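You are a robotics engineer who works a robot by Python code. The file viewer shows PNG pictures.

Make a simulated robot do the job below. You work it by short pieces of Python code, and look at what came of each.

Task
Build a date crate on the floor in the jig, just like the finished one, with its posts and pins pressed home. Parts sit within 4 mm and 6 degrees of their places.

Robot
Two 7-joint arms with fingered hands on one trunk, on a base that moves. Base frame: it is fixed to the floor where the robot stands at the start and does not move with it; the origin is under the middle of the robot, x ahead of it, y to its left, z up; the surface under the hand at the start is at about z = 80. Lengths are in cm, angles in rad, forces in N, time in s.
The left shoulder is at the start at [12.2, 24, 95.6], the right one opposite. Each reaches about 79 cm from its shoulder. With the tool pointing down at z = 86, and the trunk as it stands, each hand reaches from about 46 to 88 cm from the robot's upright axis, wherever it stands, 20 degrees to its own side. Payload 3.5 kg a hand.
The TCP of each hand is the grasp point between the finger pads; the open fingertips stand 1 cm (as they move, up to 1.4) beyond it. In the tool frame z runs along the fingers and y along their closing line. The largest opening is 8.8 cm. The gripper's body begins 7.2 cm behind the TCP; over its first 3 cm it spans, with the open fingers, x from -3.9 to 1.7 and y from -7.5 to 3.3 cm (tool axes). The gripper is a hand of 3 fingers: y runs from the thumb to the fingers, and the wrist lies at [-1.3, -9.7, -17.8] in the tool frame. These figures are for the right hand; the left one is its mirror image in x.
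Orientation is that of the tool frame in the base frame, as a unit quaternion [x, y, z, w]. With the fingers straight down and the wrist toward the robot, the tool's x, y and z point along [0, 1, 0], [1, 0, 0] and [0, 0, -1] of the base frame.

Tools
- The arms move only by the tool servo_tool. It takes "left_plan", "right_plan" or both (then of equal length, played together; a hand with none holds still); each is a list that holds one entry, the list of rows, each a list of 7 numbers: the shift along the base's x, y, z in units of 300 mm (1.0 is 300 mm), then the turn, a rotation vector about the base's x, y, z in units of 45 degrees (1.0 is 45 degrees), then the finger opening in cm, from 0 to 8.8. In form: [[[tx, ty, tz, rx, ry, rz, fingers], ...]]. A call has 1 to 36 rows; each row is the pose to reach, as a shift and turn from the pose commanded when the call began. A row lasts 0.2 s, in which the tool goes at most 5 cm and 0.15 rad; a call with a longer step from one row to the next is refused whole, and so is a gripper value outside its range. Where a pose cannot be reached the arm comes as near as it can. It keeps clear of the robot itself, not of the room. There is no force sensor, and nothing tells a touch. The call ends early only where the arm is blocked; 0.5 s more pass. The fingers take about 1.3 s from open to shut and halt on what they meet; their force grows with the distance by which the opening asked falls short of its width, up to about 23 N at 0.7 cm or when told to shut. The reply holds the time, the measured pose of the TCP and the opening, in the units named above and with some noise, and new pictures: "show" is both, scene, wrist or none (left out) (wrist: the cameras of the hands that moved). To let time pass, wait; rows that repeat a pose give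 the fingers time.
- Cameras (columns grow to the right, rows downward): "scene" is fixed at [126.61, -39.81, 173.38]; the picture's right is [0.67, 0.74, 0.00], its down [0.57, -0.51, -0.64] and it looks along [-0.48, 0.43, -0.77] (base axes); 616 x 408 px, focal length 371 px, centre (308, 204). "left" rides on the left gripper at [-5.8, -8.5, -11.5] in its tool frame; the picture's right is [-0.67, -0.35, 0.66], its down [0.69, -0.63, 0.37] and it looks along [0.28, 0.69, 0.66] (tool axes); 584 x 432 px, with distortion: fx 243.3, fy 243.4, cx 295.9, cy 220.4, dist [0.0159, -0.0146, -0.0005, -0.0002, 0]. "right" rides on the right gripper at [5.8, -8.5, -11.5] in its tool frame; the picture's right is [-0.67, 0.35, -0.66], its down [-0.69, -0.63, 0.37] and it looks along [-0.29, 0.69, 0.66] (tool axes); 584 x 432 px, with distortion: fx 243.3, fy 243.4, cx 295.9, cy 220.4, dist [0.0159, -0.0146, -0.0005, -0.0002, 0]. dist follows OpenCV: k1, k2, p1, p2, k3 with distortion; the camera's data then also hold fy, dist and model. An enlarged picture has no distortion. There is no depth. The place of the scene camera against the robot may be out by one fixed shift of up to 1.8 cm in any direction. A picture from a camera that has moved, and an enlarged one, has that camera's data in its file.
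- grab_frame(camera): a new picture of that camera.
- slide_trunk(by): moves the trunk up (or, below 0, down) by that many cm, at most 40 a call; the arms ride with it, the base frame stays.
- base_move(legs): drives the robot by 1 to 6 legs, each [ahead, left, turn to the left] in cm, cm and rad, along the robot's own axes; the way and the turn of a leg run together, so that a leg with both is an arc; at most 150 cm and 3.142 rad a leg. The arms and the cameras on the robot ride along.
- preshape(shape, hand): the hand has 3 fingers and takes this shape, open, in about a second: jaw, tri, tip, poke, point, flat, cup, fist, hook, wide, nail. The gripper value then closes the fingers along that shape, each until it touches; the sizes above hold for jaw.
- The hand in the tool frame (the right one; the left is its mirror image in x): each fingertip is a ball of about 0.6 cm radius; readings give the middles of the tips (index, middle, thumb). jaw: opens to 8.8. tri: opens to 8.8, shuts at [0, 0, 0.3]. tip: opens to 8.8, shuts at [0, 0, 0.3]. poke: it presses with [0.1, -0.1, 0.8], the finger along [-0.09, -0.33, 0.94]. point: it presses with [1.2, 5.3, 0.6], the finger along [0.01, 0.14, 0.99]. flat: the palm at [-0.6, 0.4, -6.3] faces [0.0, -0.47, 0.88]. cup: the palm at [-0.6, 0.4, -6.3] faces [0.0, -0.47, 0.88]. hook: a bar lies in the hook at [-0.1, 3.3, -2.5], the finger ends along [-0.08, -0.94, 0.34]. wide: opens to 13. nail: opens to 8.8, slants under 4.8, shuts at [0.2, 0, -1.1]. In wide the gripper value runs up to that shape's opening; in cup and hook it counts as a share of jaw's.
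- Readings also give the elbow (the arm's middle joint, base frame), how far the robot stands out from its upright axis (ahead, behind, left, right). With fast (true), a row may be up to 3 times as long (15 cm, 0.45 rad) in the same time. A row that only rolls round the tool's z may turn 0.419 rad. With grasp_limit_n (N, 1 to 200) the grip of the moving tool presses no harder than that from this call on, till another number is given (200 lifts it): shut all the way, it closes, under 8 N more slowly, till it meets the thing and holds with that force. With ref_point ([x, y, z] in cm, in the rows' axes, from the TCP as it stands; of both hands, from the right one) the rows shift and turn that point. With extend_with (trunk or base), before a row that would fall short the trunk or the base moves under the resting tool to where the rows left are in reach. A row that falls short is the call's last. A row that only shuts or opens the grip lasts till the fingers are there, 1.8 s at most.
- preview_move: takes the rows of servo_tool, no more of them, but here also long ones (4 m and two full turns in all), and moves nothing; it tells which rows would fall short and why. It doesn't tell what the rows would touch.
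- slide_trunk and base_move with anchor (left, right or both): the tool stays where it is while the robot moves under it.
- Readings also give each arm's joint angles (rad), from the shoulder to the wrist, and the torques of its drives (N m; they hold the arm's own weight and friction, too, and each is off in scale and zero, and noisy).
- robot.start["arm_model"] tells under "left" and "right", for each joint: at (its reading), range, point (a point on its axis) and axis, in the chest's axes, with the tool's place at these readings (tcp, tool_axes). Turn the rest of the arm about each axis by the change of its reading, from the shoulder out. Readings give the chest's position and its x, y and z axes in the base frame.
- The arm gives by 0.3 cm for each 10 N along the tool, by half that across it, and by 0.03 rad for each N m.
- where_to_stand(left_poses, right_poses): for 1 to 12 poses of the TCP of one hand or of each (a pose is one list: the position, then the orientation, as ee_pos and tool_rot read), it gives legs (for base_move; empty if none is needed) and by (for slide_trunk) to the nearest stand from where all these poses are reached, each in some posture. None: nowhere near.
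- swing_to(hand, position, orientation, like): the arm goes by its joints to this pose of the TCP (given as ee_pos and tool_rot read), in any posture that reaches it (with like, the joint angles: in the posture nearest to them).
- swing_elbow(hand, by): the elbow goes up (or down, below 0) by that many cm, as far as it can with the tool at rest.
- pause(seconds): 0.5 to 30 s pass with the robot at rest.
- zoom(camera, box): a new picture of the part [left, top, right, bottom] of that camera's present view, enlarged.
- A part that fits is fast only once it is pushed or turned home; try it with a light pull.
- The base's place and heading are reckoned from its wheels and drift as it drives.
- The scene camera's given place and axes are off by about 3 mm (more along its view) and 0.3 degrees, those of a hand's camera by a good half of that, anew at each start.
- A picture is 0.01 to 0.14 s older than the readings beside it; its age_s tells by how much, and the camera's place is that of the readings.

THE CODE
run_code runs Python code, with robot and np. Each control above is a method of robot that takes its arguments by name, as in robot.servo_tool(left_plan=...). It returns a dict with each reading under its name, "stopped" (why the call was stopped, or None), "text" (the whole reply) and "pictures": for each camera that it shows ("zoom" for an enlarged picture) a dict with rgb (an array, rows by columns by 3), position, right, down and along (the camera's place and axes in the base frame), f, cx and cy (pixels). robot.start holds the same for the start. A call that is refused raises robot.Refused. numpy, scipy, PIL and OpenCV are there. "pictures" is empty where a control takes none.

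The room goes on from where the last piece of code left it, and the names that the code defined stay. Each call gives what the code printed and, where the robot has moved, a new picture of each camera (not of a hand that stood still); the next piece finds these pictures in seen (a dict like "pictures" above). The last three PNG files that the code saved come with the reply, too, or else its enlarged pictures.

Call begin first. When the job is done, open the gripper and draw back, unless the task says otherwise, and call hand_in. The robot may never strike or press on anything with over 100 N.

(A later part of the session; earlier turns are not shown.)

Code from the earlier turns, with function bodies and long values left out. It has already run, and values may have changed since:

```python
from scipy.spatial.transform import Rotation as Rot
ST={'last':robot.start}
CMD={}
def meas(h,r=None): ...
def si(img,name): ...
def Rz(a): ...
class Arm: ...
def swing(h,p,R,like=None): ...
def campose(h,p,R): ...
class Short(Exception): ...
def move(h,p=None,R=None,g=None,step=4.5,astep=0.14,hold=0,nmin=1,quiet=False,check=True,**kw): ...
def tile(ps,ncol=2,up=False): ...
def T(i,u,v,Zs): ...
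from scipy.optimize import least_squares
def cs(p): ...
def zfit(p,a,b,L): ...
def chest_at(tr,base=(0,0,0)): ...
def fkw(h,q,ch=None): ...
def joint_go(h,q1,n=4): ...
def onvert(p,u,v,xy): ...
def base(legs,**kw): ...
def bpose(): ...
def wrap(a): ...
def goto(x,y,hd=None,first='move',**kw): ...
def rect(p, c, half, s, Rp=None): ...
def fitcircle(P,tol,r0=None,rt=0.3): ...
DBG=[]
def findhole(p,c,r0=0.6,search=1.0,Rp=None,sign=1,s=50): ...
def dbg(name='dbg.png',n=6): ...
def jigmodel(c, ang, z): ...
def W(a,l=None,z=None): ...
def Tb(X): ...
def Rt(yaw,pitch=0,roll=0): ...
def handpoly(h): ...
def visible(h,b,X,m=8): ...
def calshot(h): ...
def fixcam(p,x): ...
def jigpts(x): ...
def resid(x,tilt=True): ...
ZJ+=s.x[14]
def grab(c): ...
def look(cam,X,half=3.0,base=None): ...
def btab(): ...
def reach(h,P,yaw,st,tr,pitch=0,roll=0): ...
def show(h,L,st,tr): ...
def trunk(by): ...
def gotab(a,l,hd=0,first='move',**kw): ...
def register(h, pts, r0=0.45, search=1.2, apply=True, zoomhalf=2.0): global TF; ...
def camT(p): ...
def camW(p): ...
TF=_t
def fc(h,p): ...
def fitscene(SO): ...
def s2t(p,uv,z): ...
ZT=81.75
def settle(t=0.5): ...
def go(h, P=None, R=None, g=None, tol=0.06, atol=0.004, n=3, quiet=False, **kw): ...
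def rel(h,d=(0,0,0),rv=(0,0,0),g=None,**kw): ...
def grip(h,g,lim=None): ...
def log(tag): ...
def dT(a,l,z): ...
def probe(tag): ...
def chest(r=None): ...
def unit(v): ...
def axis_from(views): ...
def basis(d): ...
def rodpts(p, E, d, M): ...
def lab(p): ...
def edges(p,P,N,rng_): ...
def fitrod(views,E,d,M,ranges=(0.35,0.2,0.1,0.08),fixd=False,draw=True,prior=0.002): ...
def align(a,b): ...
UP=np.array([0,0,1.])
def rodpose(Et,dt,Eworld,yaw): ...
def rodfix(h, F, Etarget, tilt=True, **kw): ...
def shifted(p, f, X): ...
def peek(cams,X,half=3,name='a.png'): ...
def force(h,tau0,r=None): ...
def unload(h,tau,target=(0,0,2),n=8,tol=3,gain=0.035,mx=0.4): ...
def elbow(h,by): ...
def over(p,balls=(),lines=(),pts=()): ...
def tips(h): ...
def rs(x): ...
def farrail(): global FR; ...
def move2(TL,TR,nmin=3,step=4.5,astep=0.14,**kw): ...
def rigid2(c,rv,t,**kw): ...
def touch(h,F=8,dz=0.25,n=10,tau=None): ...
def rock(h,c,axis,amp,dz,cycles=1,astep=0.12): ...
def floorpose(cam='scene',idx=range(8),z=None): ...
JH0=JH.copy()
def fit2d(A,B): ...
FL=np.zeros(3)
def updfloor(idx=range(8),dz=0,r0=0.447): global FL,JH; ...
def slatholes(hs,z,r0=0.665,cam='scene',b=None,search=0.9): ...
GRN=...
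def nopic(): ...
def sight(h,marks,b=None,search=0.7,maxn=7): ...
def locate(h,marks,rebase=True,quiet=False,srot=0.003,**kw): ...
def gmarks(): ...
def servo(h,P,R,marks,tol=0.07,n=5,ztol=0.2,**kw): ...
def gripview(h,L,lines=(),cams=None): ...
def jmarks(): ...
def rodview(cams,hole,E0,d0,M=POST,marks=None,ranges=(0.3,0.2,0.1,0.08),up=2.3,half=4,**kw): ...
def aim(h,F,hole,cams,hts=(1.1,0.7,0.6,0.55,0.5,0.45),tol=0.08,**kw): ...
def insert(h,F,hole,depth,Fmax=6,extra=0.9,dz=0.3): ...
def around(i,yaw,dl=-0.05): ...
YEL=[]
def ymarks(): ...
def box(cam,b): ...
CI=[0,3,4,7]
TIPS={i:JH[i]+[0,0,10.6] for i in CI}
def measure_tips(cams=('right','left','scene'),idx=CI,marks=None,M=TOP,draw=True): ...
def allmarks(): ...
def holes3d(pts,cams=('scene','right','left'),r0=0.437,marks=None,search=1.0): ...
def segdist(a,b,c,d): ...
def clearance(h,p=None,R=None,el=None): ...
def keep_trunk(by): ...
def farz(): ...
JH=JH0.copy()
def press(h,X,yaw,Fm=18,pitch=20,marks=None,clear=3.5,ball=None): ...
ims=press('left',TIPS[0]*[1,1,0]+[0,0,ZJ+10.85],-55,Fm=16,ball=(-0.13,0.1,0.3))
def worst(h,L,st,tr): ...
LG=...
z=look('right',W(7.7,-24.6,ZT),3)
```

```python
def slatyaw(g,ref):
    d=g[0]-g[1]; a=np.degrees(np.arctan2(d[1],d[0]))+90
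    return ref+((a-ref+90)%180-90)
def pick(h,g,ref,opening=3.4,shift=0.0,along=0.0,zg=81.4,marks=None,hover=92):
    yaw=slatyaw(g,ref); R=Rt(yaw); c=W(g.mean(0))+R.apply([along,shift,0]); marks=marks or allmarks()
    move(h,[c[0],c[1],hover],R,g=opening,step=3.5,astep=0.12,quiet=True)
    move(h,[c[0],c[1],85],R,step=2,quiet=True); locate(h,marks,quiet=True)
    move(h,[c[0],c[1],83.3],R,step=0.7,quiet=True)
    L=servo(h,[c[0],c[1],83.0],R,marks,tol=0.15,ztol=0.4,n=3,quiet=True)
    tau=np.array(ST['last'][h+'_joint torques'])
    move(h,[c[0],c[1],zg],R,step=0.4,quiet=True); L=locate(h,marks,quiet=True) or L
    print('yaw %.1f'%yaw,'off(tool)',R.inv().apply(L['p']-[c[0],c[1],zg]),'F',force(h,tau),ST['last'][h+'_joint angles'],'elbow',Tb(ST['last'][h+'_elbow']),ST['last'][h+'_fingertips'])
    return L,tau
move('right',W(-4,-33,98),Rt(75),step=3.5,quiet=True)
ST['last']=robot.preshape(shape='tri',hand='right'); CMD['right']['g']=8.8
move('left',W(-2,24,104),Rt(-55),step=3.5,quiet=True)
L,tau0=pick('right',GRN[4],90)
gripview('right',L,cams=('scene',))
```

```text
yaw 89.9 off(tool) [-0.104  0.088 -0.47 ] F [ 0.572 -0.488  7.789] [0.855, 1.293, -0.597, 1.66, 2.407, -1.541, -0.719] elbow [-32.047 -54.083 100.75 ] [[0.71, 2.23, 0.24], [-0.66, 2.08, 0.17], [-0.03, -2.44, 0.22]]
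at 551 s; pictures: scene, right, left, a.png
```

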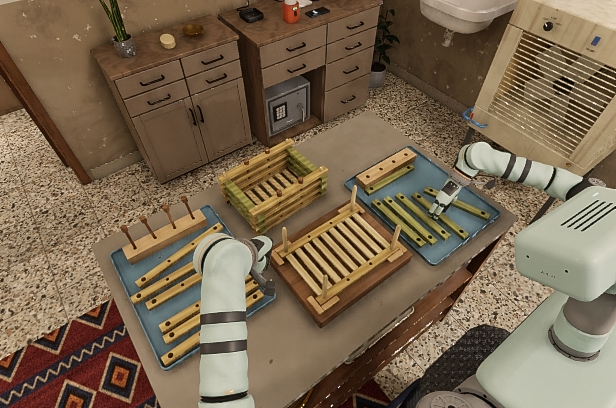

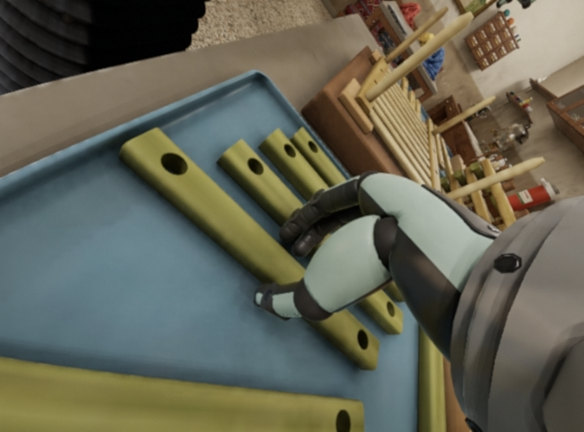

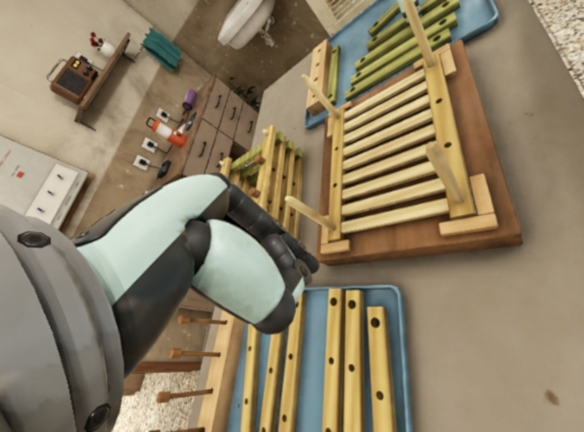

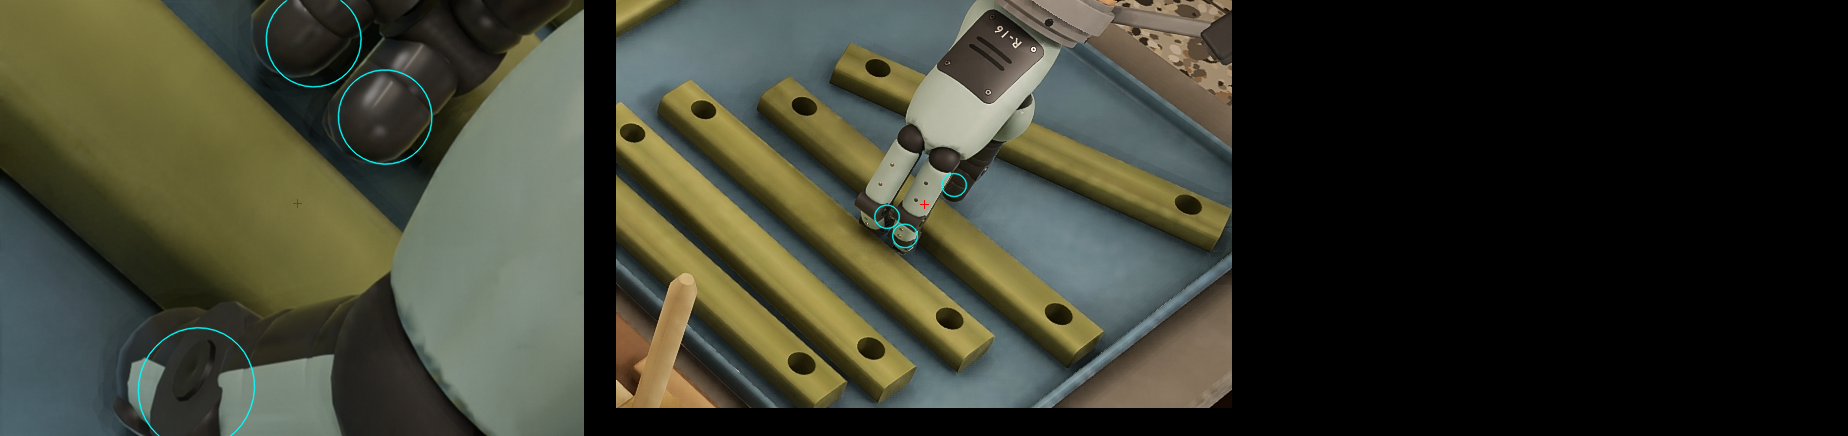

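```python
zc=CMD['right']['p'][2]
r=rel('right',dT(0,-0.2,0),g=3.0,nmin=3,hold=1,quiet=True); L=locate('right',allmarks()); print(force('right',tau0),r['right_fingertips'])
gripview('right',L,cams=('scene','left'))
```

```text
right n 7 true [ -6.29  -35.556  81.827] true-meas [ 0.167 -0.275 -0.203] true-cmd [-0.028 -0.155 -0.043] rot [-0.003 -0.003  0.001] rot-cmd [0.002 0.002 0.001] res 0.077
[4.015 2.858 6.853] [[0.75, 2.14, 0.28], [-0.67, 1.99, 0.33], [0.08, -2.11, 0.28]]
at 552 s; pictures: scene, right, a.png
```

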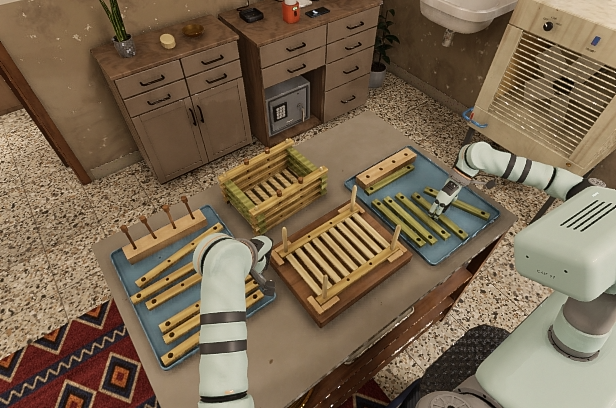

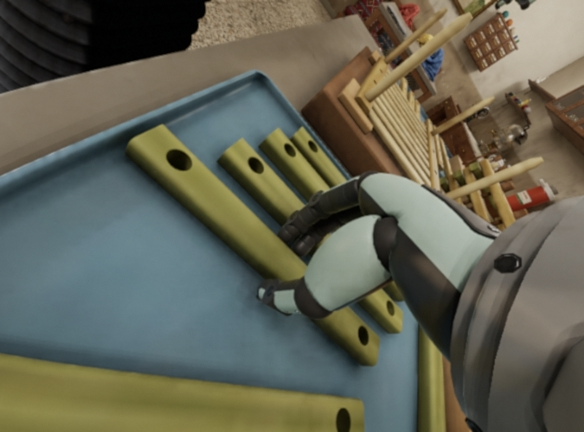

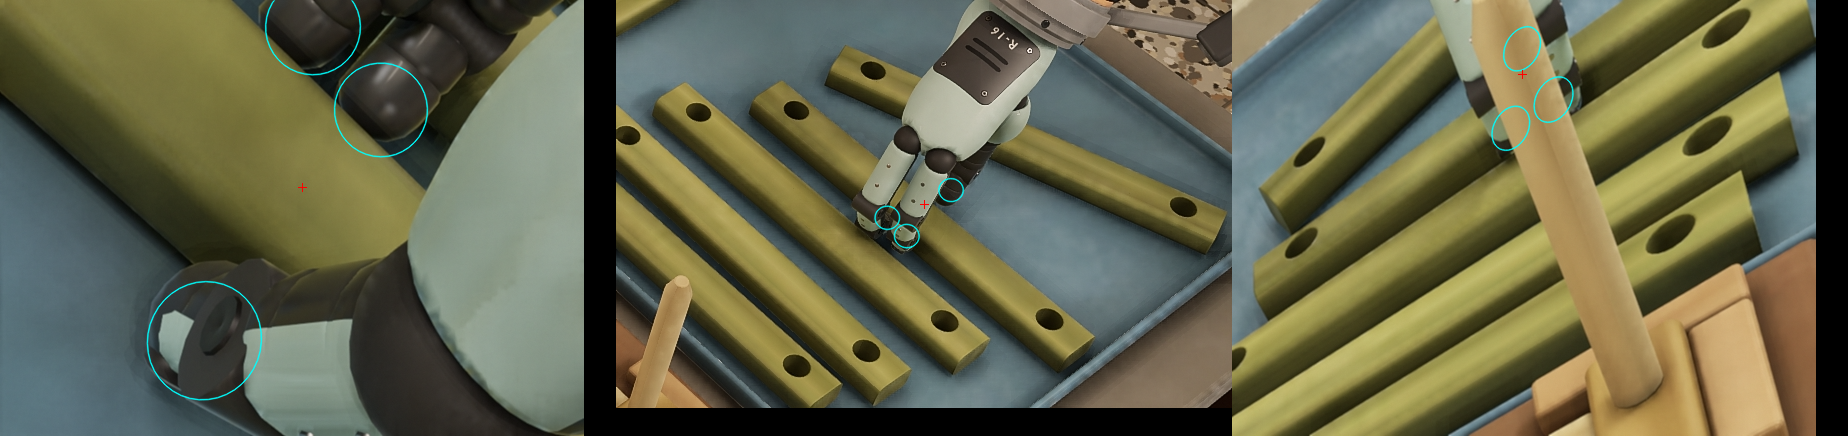

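```python
rel('right',(0,0,0.4),g=3.2,nmin=2,quiet=True); print(force('right',tau0))
rel('right',dT(0,-1.4,0),step=0.3,quiet=True); print(force('right',tau0))
rel('right',(0,0,-0.4),step=0.2,quiet=True); print(force('right',tau0))
def gmarks(skip=()): return [(X,0.665) for k,g in enumerate(GRN) if g is not None and k not in skip for X in g]
def upd(G,k,search=1.8):
    hs=slatholes(G[k],ZT,search=search); 
    if all(x[2]>0.9 for x in hs): G[k]=np.array([x[0] for x in hs])
    print('slat',k,G[k].ravel(),[round(x[2],2) for x in hs],np.linalg.norm(G[k][0]-G[k][1]))
upd(GRN,4); upd(GRN,3)
L=locate('right',gmarks()); print(ST['last']['right_fingertips'])
gripview('right',L,cams=('scene','left'))
```

```text
[ 1.806  0.919 -0.683]
[ 2.099  2.09  -1.102]
[ 2.294  1.075 -1.139]
slat 4 [  2.164 -36.35   81.75  -14.851 -36.396  81.75 ] [np.float64(1.0), np.float64(1.0)] 17.015037022545776
slat 3 [  5.245 -30.636  81.75  -11.763 -30.531  81.75 ] [np.float64(1.0), np.float64(1.0)] 17.007780629248316
right n 6 true [ -6.382 -36.958  81.58 ] true-meas [ 0.156 -0.18  -0.08 ] true-cmd [-0.092 -0.002 -0.247] rot [-0.002 -0.001  0.   ] rot-cmd [-0.011  0.004 -0.002] res 0.005
[[0.67, 2.26, 0.23], [-0.68, 2.24, 0.44], [-0.01, -2.28, 0.17]]
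at 555 s; pictures: scene, right, a.png
```

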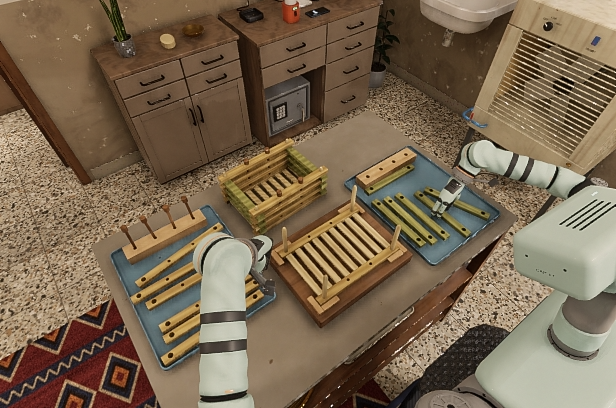

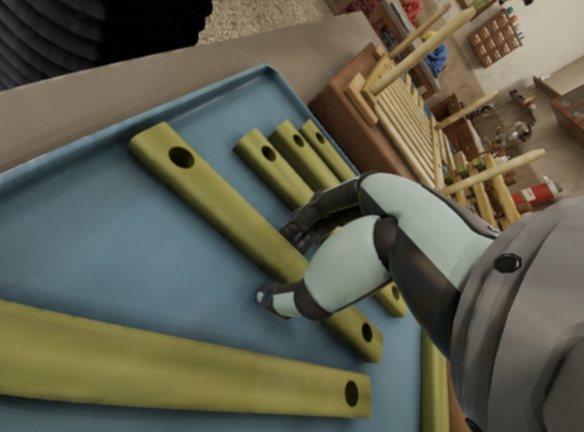

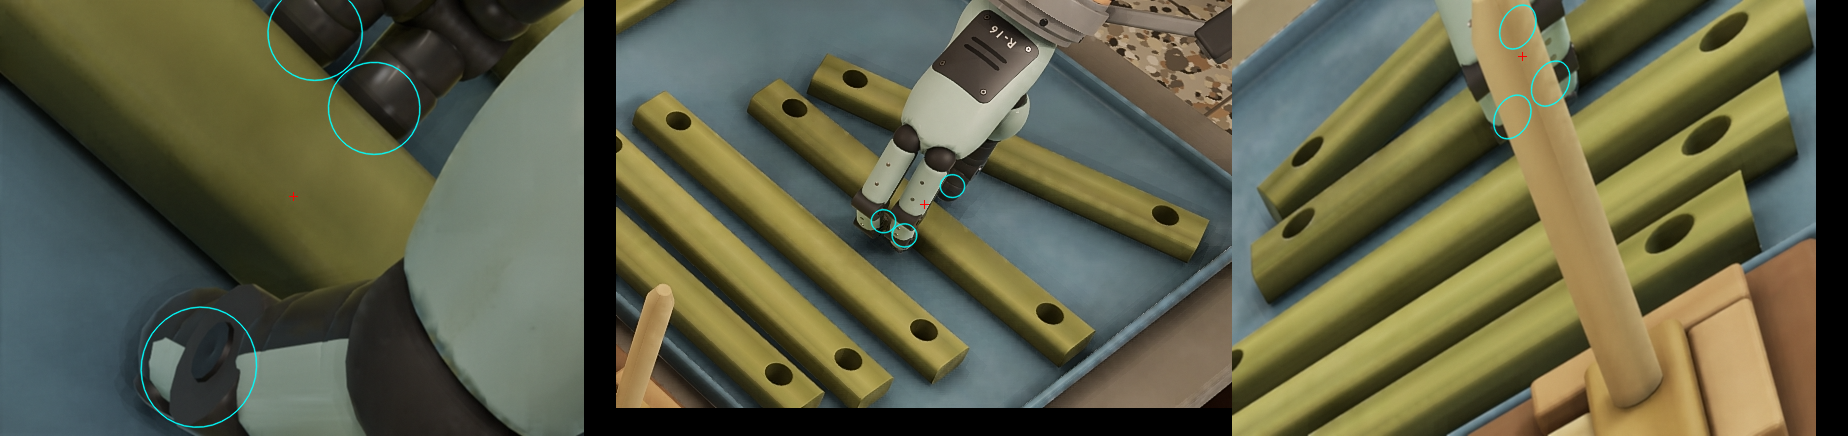

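```python
move('right',W(-6.35,-36.55,81.3),Rt(90),step=0.3,quiet=True); print(force('right',tau0))
grip('right',0,lim=10); settle(0.5); print(ST['last']['right_fingertips'],ST['last']['right_grip_width'],force('right',tau0))
rel('right',(0,0,2),step=0.5,quiet=True); rel('right',(0,0,4),step=1.5,quiet=True); print(ST['last']['right_fingertips'])
GRN[4]=None
def inhand(h,Lh,guess=None,cams=None,marks=None,draw=True,search=1.0):
    # the two end holes of the held slat, in the base frame
    marks=marks or allmarks(); L=locate(h,marks,quiet=True)
    if L is None: L=dict(p=meas(h)[0],R=meas(h)[1],corr=lambda z:z)
    guess=np.array([[Lh/2,0,-0.45],[-Lh/2,0,-0.45]]) if guess is None else guess
    o='left' if h=='right' else 'right'; cams=cams or (h,'scene',o); B={c:grab(c) for c in cams}; cor={h:L['corr'],'scene':lambda z:z}
    if o in cams:
        Lo=locate(o,marks,rebase=False,quiet=True,maxn=5); cor[o]=Lo['corr'] if Lo else None
    G=np.array([L['p']+L['R'].apply(g) for g in guess]); u=unit(G[0]-G[1]); n=unit(UP-(UP@u)*u); Rp=np.array([u,np.cross(n,u),n]).T; obs=[]
    for k in(0,1):
        for c in cams:
            if cor.get(c) and (c==h or visible(c,B[c],G[k])):
                f=findhole(cor[c](look(c,G[k],2.2,B[c])),G[k],0.665,search,Rp=Rp)
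                if f['q']>0.8 and abs(f['r']/0.668-1)<0.09: obs.append((k,c,f))
    def ends(x):
        d=Rot.from_euler('ZY',[x[3],x[4]]).apply([1,0,0]); return np.array([x[:3]+d*Lh/2,x[:3]-d*Lh/2])
    x0=np.r_[G.mean(0),np.arctan2(u[1],u[0]),-np.arcsin(u[2])]
    def rs(x):
        E=ends(x); out=[]
        for k,c,f in obs:
            oo,d=f['ray']; e=E[k]-oo; out.append((e-(e@d)*d)/(0.02 if c==h else 0.04))
            if c==h: out.append([(np.linalg.norm(e)/np.linalg.norm(f['X']-oo)*f['r']-0.672)/0.006])
        return np.r_[np.concatenate(out),(x-x0)/[1,1,0.5,0.1,0.05]]
    s=least_squares(rs,x0,loss='soft_l1',f_scale=2); E=ends(s.x); T=L['R'].inv().apply(E-L['p'])
    print('obs',[(k,c) for k,c,f in obs],'res',round(np.abs(s.fun[:-5]).max(),1),'tool',T.ravel(),'table',Tb(E[0]),Tb(E[1]))
    if draw: dbg('dbg.png')
    DBG.clear()
    if len({k for k,c,f in obs})<2: raise Short('holes not seen')
    return dict(E=E,T=T,L=L)
S=inhand('right',17)
```

```text
[ 1.512  0.692 -0.895]
right grip 2.11 [[0.67, 1.53, 0.29], [-0.74, 1.49, 0.27], [-0.01, -1.8, 0.24]]
[[0.61, 1.41, 0.31], [-0.82, 1.41, 0.37], [-0.01, -1.8, 0.24]] 2.04 [ 1.097  0.736 -0.929]
[[0.61, 1.41, 0.31], [-0.63, 1.49, 0.31], [-0.17, -1.68, 0.23]]
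obs [(0, 'right'), (0, 'scene'), (1, 'right'), (1, 'scene')] res 0.8 tool [ 8.426 -0.23  -0.561 -8.573 -0.065 -0.597] table [-14.887 -36.553  87.734] [  2.112 -36.378  87.728]
at 560 s; pictures: scene, right, dbg.png
```

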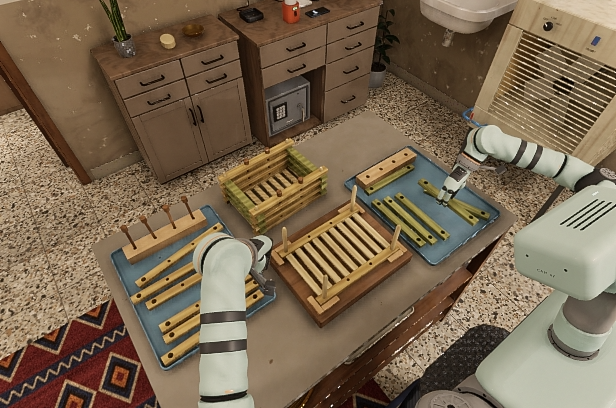

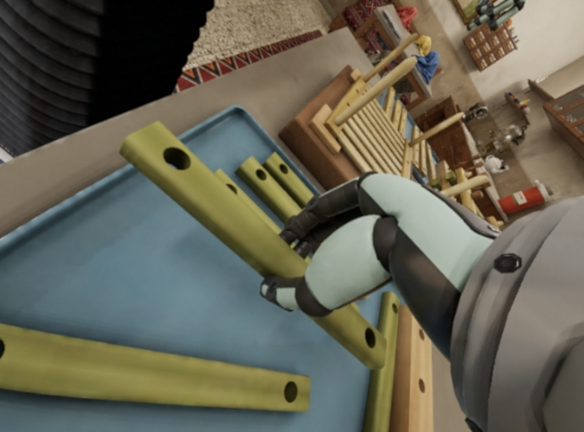

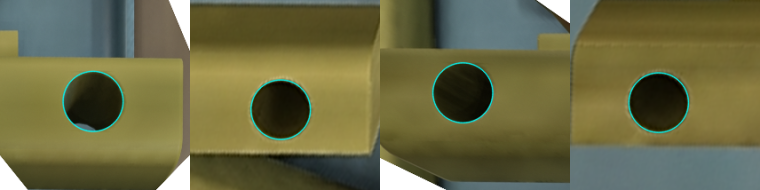

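```python
ZTIP=ZJ+10.87
def targets(pair,z,E):
    T=np.array([W(JH[i][0],JH[i][1],z) for i in pair])
    return T if (T[0]-T[1])@(E[0]-E[1])>0 else T[::-1]
def slatfix(h,S,T,gain=1.0,**kw):
    E=S['E']; c=CMD[h]; Q=Rot.from_rotvec(align(E[0]-E[1],T[0]-T[1]).as_rotvec()*gain); m=E.mean(0); d=T.mean(0)-m; d[:2]*=gain
    r=move(h,m+d+Q.apply(c['p']-m),Q*c['R'],**kw); S['E']=m+d+Q.apply(E-m); return r
def slaterr(S,T): 
    e=np.array([Tb(a)-Tb(b) for a,b in zip(S['E'],T)]); return e
def hover(h,S,pair,Lh,cams=None):
    for k,ht in enumerate((3.0,2.3,2.2,2.1,2.05)):
        T=targets(pair,ZTIP+ht,S['E']); slatfix(h,S,T,gain=1 if k<2 else 0.75,step=0.8,astep=0.05,quiet=True,nmin=2)
        S=inhand(h,Lh,S['T'],cams=cams,draw=False); e=slaterr(S,T); print('  err',e.ravel())
        if k>0 and np.abs(e[:,:2]).max()<0.12 and abs(e[0,2]-e[1,2])<0.3: break
    return S
updfloor([1,2,5,6])
rel('right',(0,0,13.5),step=2.5,quiet=True); S['E'][:,2]+=13.5
slatfix('right',S,targets((3,7),ZTIP+4.5,S['E']),step=2.5)
print(ST['last']['right_joint angles'],clearance('right'))
S=hover('right',S,(3,7),17)
V=peek(('left','scene','right'),W(0,-12,96),10)
```

```text
floor [0.218 0.041 0.33 ] n 4 res 0.005
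right t=564.1 pos=[ 89.47  15.07 100.38] err=[-0.145  0.125  0.203] roterr=[ 0.001  0.002 -0.003] grip=1.98 stopped=None
[1.623, 0.826, -0.834, 1.424, 2.375, -1.714, -0.077] {'fore': np.float64(19.2), 'hand': np.float64(9.7), 'cam': np.float64(14.5)}
obs [(0, 'right'), (0, 'scene'), (1, 'right'), (1, 'scene'), (1, 'left')] res 2.7 tool [ 8.653 -0.094 -0.469 -8.346 -0.061 -0.671] table [ -8.237 -11.928  99.291] [  8.762 -12.021  99.48 ]
  err [-0.024  0.08   0.036 -0.025 -0.111  0.225]
obs [(0, 'right'), (0, 'scene'), (1, 'right'), (1, 'scene'), (1, 'left')] res 2.8 tool [ 8.629  0.048 -0.364 -8.369  0.063 -0.578] table [ -8.185 -11.964  98.526] [  8.815 -11.912  98.623]
  err [ 0.028  0.043 -0.029  0.028 -0.003  0.068]
at 566 s; pictures: scene, right, a.png
```

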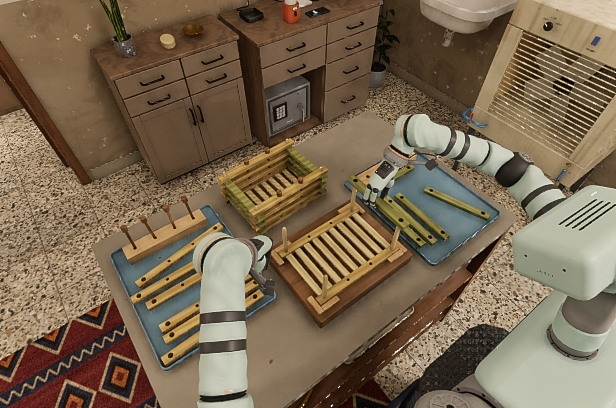

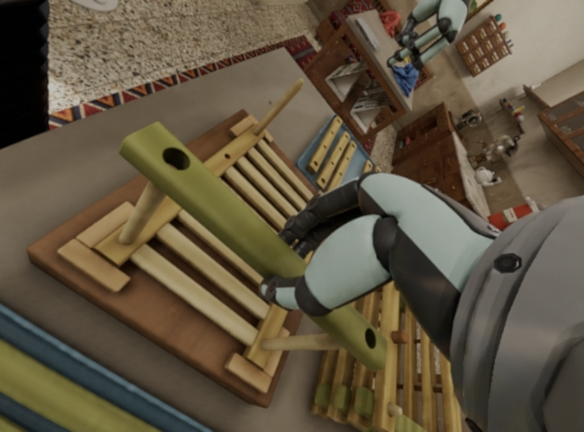

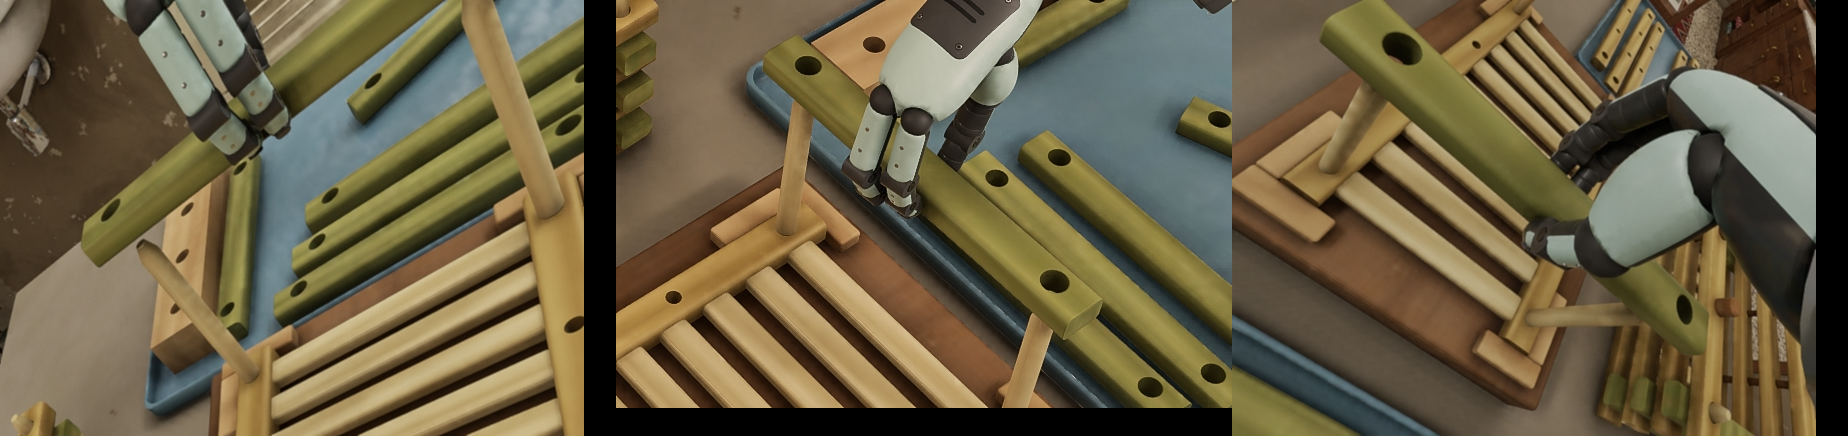

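```python
import inspect
h='right'
tau=np.array(ST['last'][h+'_joint torques'])
for k in range(6):
    rel(h,(0,0,-0.5),step=0.25,quiet=True,check=False); Fo=force(h,tau); print(k,round(CMD[h]['p'][2],2),Tb(meas(h)[0]),Fo,ST['last'][h+'_grip_width'])
    if Fo[2]>4 or np.hypot(*Fo[:2])>4: break
V=[look('right',S['E'][0]-[0,0,3],3),look('right',S['E'][1]-[0,0,3],3),look('scene',S['E'].mean(0)-[0,0,5],13),look('left',S['E'].mean(0)-[0,0,5],13)]
si(tile(V,2),'a.png'); nopic()
```

```text
0 97.6 [  0.218 -11.805  97.68 ] [ 0.595  1.329 -0.898] 1.98
1 97.1 [  0.38  -11.826  97.12 ] [ 0.094 -0.231 -0.29 ] 1.98
2 96.6 [  0.169 -11.817  96.73 ] [ 0.726  1.284 -0.446] 1.98
3 96.1 [  0.365 -11.747  96.17 ] [-0.418  0.311 -0.318] 1.98
4 95.6 [  0.186 -11.766  95.58 ] [ 1.622  1.758 -0.708] 1.98
5 95.1 [  0.403 -11.705  95.09 ] [ 1.513  1.585 -0.621] 1.97
at 570 s; pictures: scene, right, a.png
```

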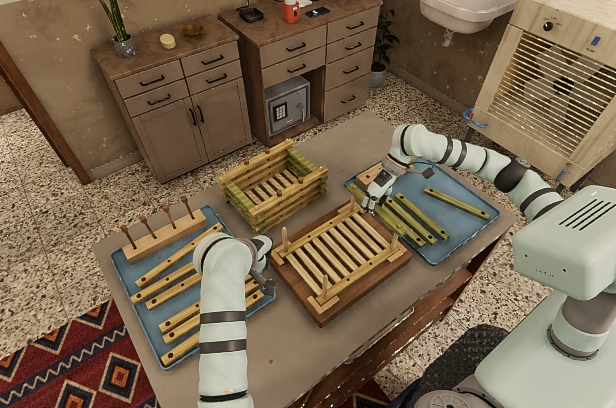

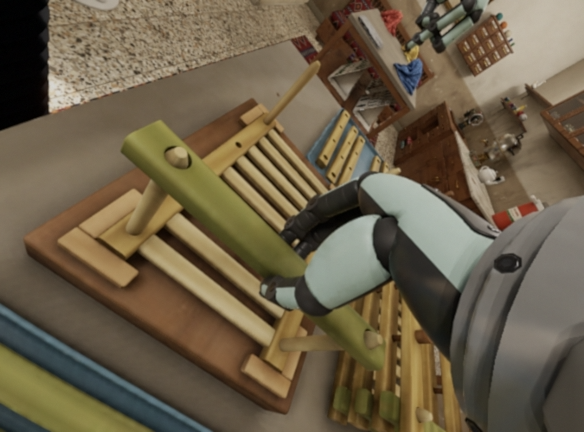

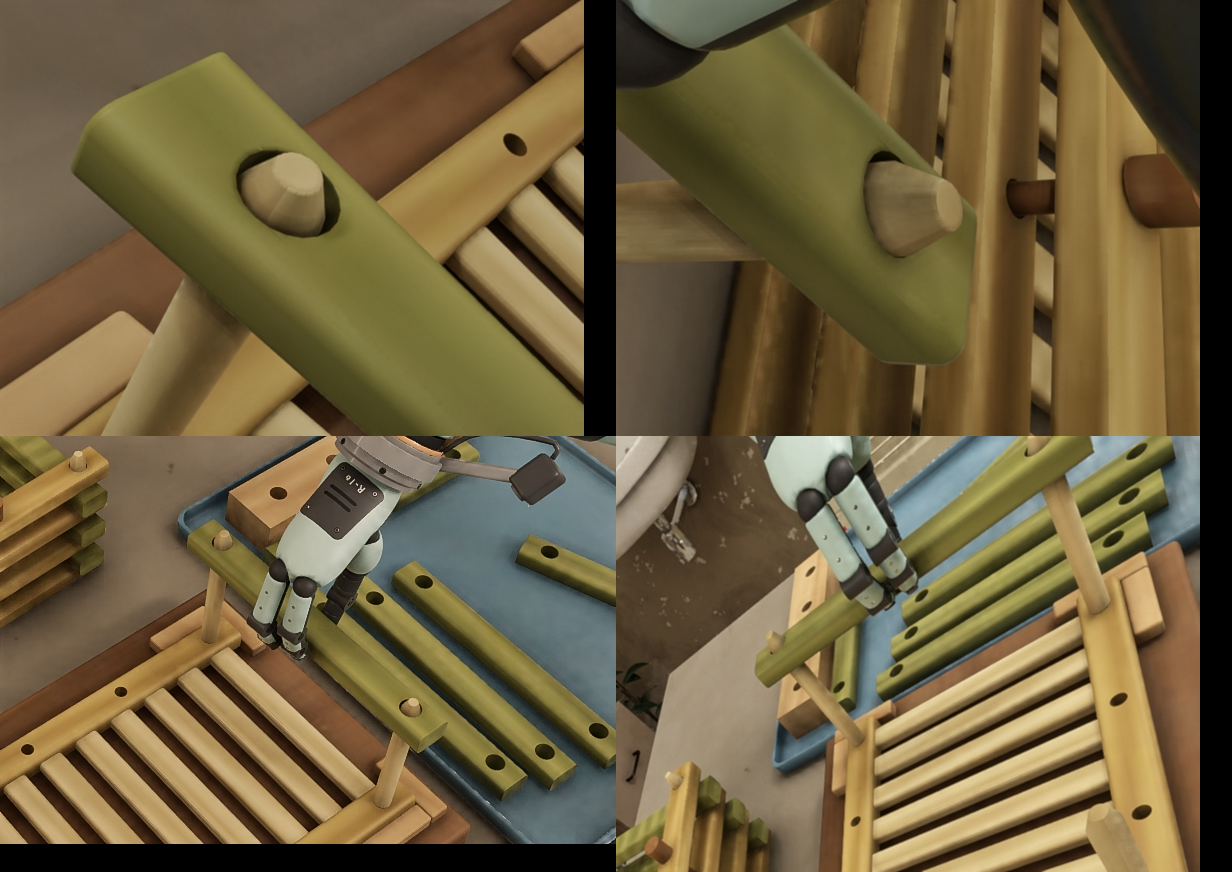

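```python
def slide(h,zend,tau,dz=1.5,Fz=5,Fl=5):
    while CMD[h]['p'][2]>zend+0.01:
        d=min(dz,CMD[h]['p'][2]-zend)
        rel(h,(0,0,-d),step=0.5,quiet=True,check=False); Fo=force(h,tau); print('  ',round(CMD[h]['p'][2],2),Tb(meas(h)[0]),Fo,ST['last'][h+'_grip_width'])
        if Fo[2]>Fz or np.hypot(*Fo[:2])>Fl: return False
    return True
print(slide(h,87.2,tau))
L=locate(h,allmarks(),rebase=False)
m=S['E'].mean(0); m[2]=87
V=[look('right',S['E'][0]-[0,0,11],4),look('right',S['E'][1]-[0,0,11],4),look('scene',m,13),look('left',m,13)]
si(tile(V,2),'a.png'); nopic()
```

```text
93.6 [  0.182 -11.686  93.72 ] [0.95  0.408 0.091] 1.97
   92.1 [  0.3  -11.84  92.12] [ 0.667 -0.35  -0.859] 1.97
   90.6 [  0.309 -11.82   90.63 ] [ 2.745  2.174 -1.371] 1.97
   89.1 [  0.362 -11.877  88.94 ] [ 2.244  1.857 -1.596] 1.97
   87.6 [  0.257 -11.963  87.63 ] [ 1.102  0.365 -0.908] 2.02
   87.2 [  0.186 -11.766  87.12 ] [ 3.     1.221 -0.987] 2.02
True
right n 7 true [  0.351 -11.943  87.204] true-meas [ 0.165 -0.177  0.084] true-cmd [-0.091  0.051  0.004] rot [-0.    -0.    -0.001] rot-cmd [ 0.004  0.003 -0.   ] res 0.021
at 576 s; pictures: scene, right, a.png
```

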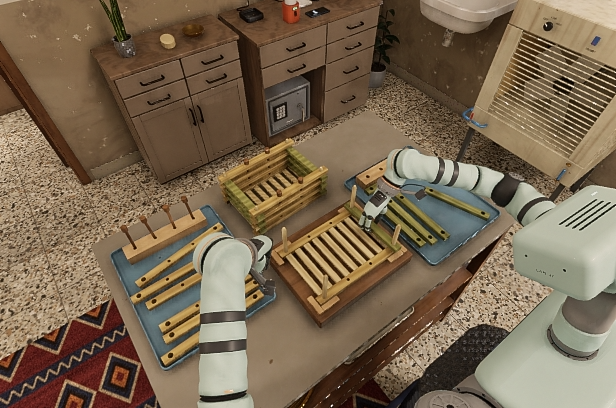

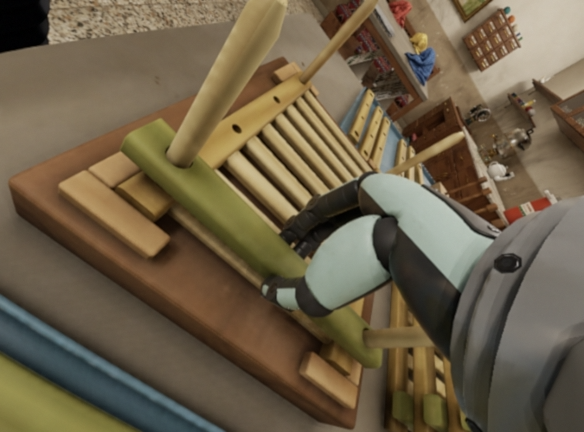

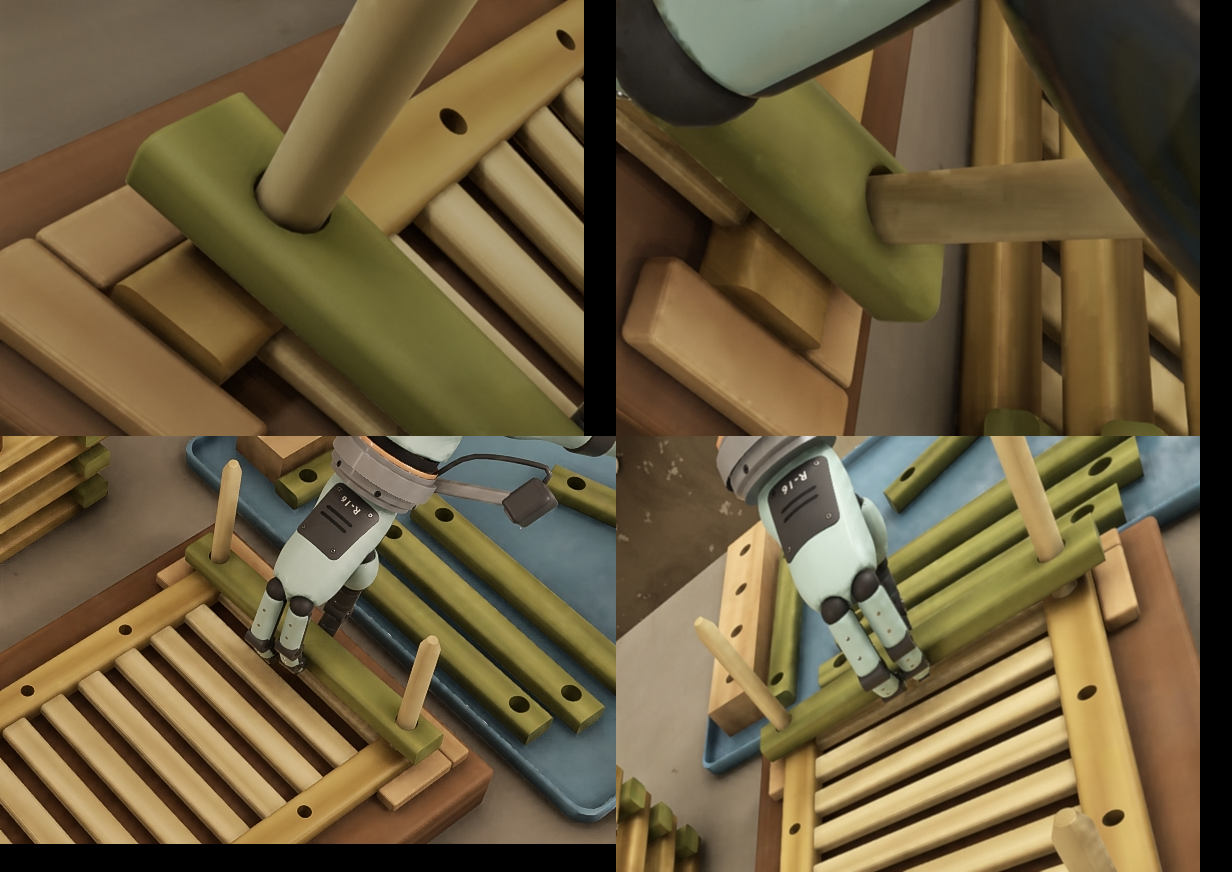

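```python
print(slide(h,86.6,tau,dz=0.3,Fz=3))
grip(h,3.4); settle(0.4)
rel(h,(0,0,2.5),step=0.8,quiet=True); print(force(h,tau))
rel(h,(0,0,11),step=3,quiet=True)
m=S['E'].mean(0); m[2]=87
V=[look('right',m,12),look('scene',W(0,0,87),19),look('left',m,13)]
si(tile(V,3),'a.png'); nopic()
updfloor([1,2,5,6],0,0.437); print(FL)
for k in (1,2,3,5): upd(GRN,k)
```

```text
86.9 [  0.432 -11.863  86.88 ] [ 2.324  1.498 -1.155] 2.02
   86.6 [  0.268 -11.792  86.7  ] [ 3.195  1.672 -0.36 ] 1.98
True
right grip 3.18 [[0.71, 2.19, 0.35], [-0.72, 2.37, 0.32], [0.05, -2.41, 0.26]]
Traceback (most recent call last):
  File "code111", line 3, in <module>
    grip(h,3.4); settle(0.4)
                 ~~~~~~^^^^^
  File "code36", line 3, in settle
    ST['last']=robot.pause(seconds=t); return ST['last']
               ~~~~~~~~~~~^^^^^^^^^^^
Refused: 0.4 is not a number from 0.5 to 30
at 578 s; pictures: scene, right
```

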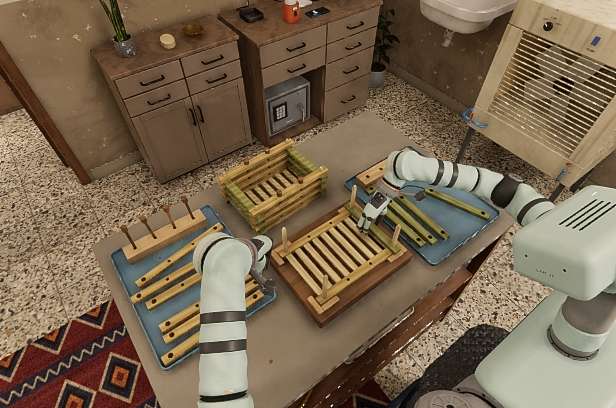

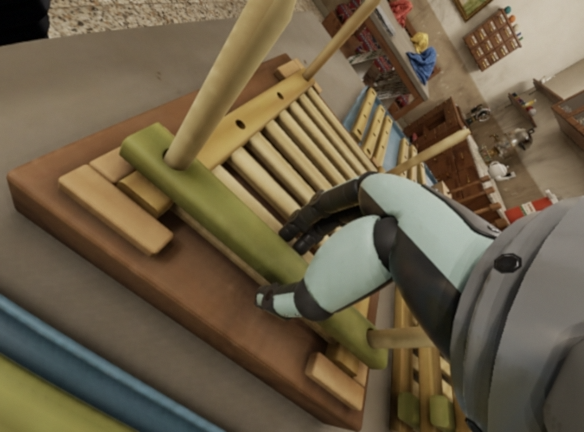

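```python
rel(h,(0,0,2.5),step=0.8,quiet=True); print(force(h,tau))
rel(h,(0,0,11),step=3,quiet=True)
m=S['E'].mean(0); m[2]=87
V=[look('right',m,12),look('scene',W(0,0,87),19),look('left',m,13)]
si(tile(V,3),'a.png'); nopic()
updfloor([1,2,5,6],0,0.437); print(FL)
for k in (1,2,3,5): upd(GRN,k)
nopic()
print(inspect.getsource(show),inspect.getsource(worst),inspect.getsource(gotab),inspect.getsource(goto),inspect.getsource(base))
```

```text
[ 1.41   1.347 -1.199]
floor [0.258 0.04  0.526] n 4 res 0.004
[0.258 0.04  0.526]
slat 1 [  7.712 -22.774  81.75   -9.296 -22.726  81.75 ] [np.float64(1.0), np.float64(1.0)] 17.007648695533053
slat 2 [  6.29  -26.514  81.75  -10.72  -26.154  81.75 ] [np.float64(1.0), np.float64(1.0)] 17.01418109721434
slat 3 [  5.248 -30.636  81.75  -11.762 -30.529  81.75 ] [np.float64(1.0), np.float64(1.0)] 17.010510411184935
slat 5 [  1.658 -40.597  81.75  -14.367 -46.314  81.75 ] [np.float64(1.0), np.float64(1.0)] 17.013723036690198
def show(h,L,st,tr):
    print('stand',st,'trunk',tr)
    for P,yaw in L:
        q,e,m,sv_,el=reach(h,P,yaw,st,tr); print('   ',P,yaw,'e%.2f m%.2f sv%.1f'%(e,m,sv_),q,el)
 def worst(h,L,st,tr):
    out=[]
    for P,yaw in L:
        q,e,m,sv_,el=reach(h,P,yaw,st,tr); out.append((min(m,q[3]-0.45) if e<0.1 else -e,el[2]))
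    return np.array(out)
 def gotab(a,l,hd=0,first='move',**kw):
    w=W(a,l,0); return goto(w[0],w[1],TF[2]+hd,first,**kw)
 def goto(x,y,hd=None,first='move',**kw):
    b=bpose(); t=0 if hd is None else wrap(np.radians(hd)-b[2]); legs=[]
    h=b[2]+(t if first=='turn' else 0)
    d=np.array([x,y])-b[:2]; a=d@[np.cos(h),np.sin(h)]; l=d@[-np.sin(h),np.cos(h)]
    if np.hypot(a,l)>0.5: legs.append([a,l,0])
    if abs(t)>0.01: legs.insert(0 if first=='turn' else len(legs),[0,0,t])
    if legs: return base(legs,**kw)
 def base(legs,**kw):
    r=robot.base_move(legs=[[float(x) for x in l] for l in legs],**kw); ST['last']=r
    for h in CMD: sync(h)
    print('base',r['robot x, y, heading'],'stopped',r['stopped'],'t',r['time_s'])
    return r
at 581 s; pictures: scene, right, a.png
```

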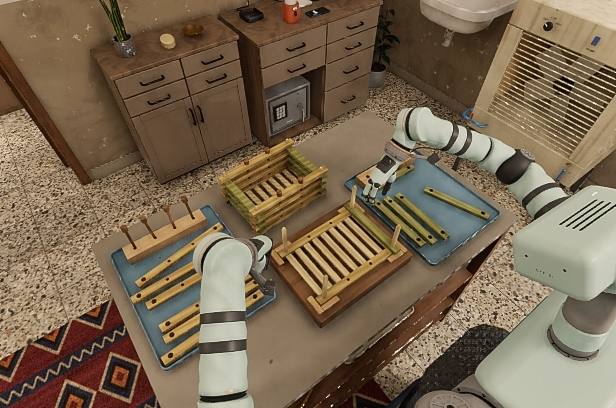

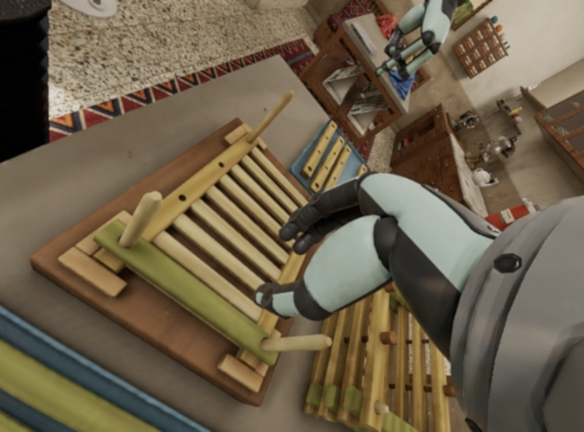

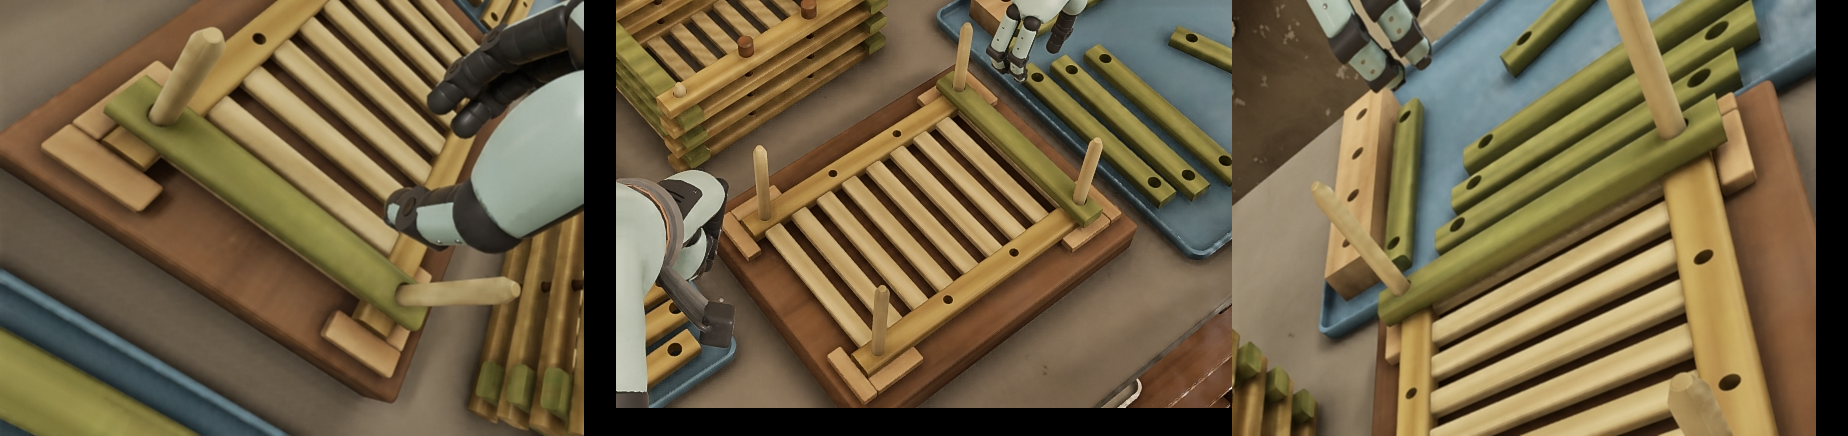

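```python
print(btab(), ST['last']['text'][:1500])
LG=[((0,12,86.5),90),((0,12,99),90),((0,-12,89.7),90),((0,-12,99),90)]+[((*GRN[k].mean(0)[:2],81.3),slatyaw(GRN[k],90)) for k in (1,2,3,5)]+[((11,-34,81.3),0)]
LY=[((-8.5,0,88),0),((-8.5,0,99),0),((8.5,0,88),0),((8.5,0,99),0)]+[((*YEL[k].mean(0)[:2],81.3),slatyaw(YEL[k],0)) for k in range(6)]
np.set_printoptions(linewidth=200)
for st in [(-56,0,0),(-56,4,0),(-56,8,0),(-56,12,0)]:
    for tr in (3,9,15):
        print(st,tr,'G',worst('right',LG,st,tr)[:,0].round(2),'Y',worst('left',LY,st,tr)[:,0].round(2))
```

```text
[-55.632  -3.662   0.024] time_s: 580.6
left_ee_pos: [89.82, -20.73, 103.78]
left_tool_rot: [-0.275, 0.961, 0.006, -0.001]
left_grip_width: 0.02
left_shape: poke
left_fingertips: [[-0.08, -0.02, 0.32], [0.82, -0.32, -3.94], [-0.49, -0.26, -3.42]]
left_joint angles: [1.257, 1.461, -0.553, 1.67, 2.412, -1.59, 0.086]
left_joint torques: [7.91, 6.43, 5.67, -0.6, 0.19, 0.29, 0.04]
left_elbow: [117.57, -44.31, 109.91]
right_ee_pos: [89.6, 14.97, 100.07]
right_tool_rot: [1.0, -0.025, 0.005, 0.001]
right_grip_width: 3.2
right_shape: tri
right_fingertips: [[0.74, 2.27, 0.24], [-0.72, 2.37, 0.32], [0.01, -2.36, 0.31]]
right_joint angles: [1.618, 0.817, -0.834, 1.412, 2.386, -1.726, -0.086]
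right_joint torques: [15.19, 2.96, 5.18, 1.05, 0.34, 0.51, 0.15]
right_elbow: [108.57, 40.84, 107.97]
right joints allow a turn about the tool's z of: [2.967, -0.524]
trunk travel left (down, up): [-15.3, 30.2]
robot x, y, heading: [144.95, 3.85, 3.089]
stands out: [62.9, 25.8, 54.8, 44.3]
chest position: [140.79, 6.18, 107.26]
chest axes: [[-0.9694, 0.0477, -0.2408], [-0.0532, -0.9984, 0.0167], [-0.2396, 0.029, 0.9704]]
(-56, 0, 0) 3 G [ 0.7   0.54  0.54  0.35  0.54  0.49  0.41 -0.59  1.01] Y [ 0.42  0.53  0.95  0.83 -4.75 -0.18  0.5   1.02  0.88  0.74]
(-56, 0, 0) 9 G [0.45 0.42 0.69 0.52 0.7  0.65 0.59 0.23 0.77] Y [  0.53   0.54   0.76   0.74 -10.03  -4.39  -0.03   0.78   0.97   0.93]
(-56, 0, 0) 15 G [-0.38  0.1   0.65  0.68  0.49  0.55  0.53 -0.16  0.36] Y [  0.71   0.64   0.44   0.54 -19.73 -12.31  -5.88   0.38   0.64   0.85]
(-56, 4, 0) 3 G [ 0.83  0.68  0.47  0.28  0.48  0.43  0.35 -2.51  0.94] Y [ 0.53  0.63  0.83  0.7  -4.13  0.05  0.57  0.99  0.83  0.67]
(-56, 4, 0) 9 G [0.6  0.58 0.63 0.46 0.65 0.61 0.55 0.23 0.69] Y [ 0.64  0.66  0.63  0.6  -9.19 -3.39  0.14  0.84  1.02  0.86]
(-56, 4, 0) 15 G [ 0.15  0.34  0.65  0.63  0.41  0.46  0.4  -2.9   0.24] Y [  0.78   0.75   0.24   0.38 -18.75 -11.26  -4.87   0.46   0.7    0.92]
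(-56, 8, 0) 3 G [ 0.82  0.62  0.41  0.21  0.42  0.37  0.3  -4.87  0.85] Y [ 0.56  0.61  0.68  0.53 -3.77  0.17  0.62  0.95  0.79  0.63]
(-56, 8, 0) 9 G [ 0.71  0.69  0.58  0.4   0.61  0.57  0.51 -0.26  0.59] Y [ 0.65  0.72  0.45  0.42 -8.61 -2.71  0.21  0.88  1.01  0.82]
(-56, 8, 0) 15 G [ 0.34  0.48  0.62  0.58  0.29  0.32  0.21 -5.66  0.03] Y [  0.67   0.79  -0.25   0.11 -17.93 -10.45  -4.18   0.5    0.74   0.96]
(-56, 12, 0) 3 G [  0.77   0.56   0.35   0.14   0.37   0.32   0.25 -10.72   0.74] Y [ 0.58  0.6   0.48  0.3  -3.66  0.23  0.64  0.94  0.78  0.6 ]
(-56, 12, 0) 9 G [ 0.8   0.7   0.52  0.34  0.58  0.54  0.49 -3.07  0.45] Y [ 0.67  0.73  0.18  0.13 -8.31 -2.18  0.25  0.89  0.99  0.8 ]
(-56, 12, 0) 15 G [ 0.45  0.58  0.57  0.53  0.1   0.1  -0.12 -8.54 -0.99] Y [  0.55   0.67  -2.38  -1.29 -17.27  -9.89  -3.83   0.52   0.75   0.99]
at 581 s; pictures: none, as the robot has not moved
```

```python
move('right',W(0,-24,103),Rt(90),step=3.5,quiet=True)
gotab(-55.8,2.5,0)
print(btab())
pts=[JH[i] for i in (1,2,5,6)]
register('right',pts,0.437,apply=False); register('left',pts,0.437,apply=False)
register('right',[X for X,r in gmarks()],0.665,apply=False)
nopic()
```

```text
base [145.0, -1.88, 3.084] stopped None t 583.4
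[-55.985   2.057  -0.263]
right n 2 change [0.031 0.288 0.007] res 0.008500972909118332 scale 1.0010221042943226
left n 4 change [ 0.125  0.18  -0.315] res 0.02341623268874571 scale 0.9981375506582342
right n 3 change [ 0.052  0.294 -0.109] res 0.013561881691799726 scale 1.0010655616211206
at 583 s; pictures: scene, right, left
```

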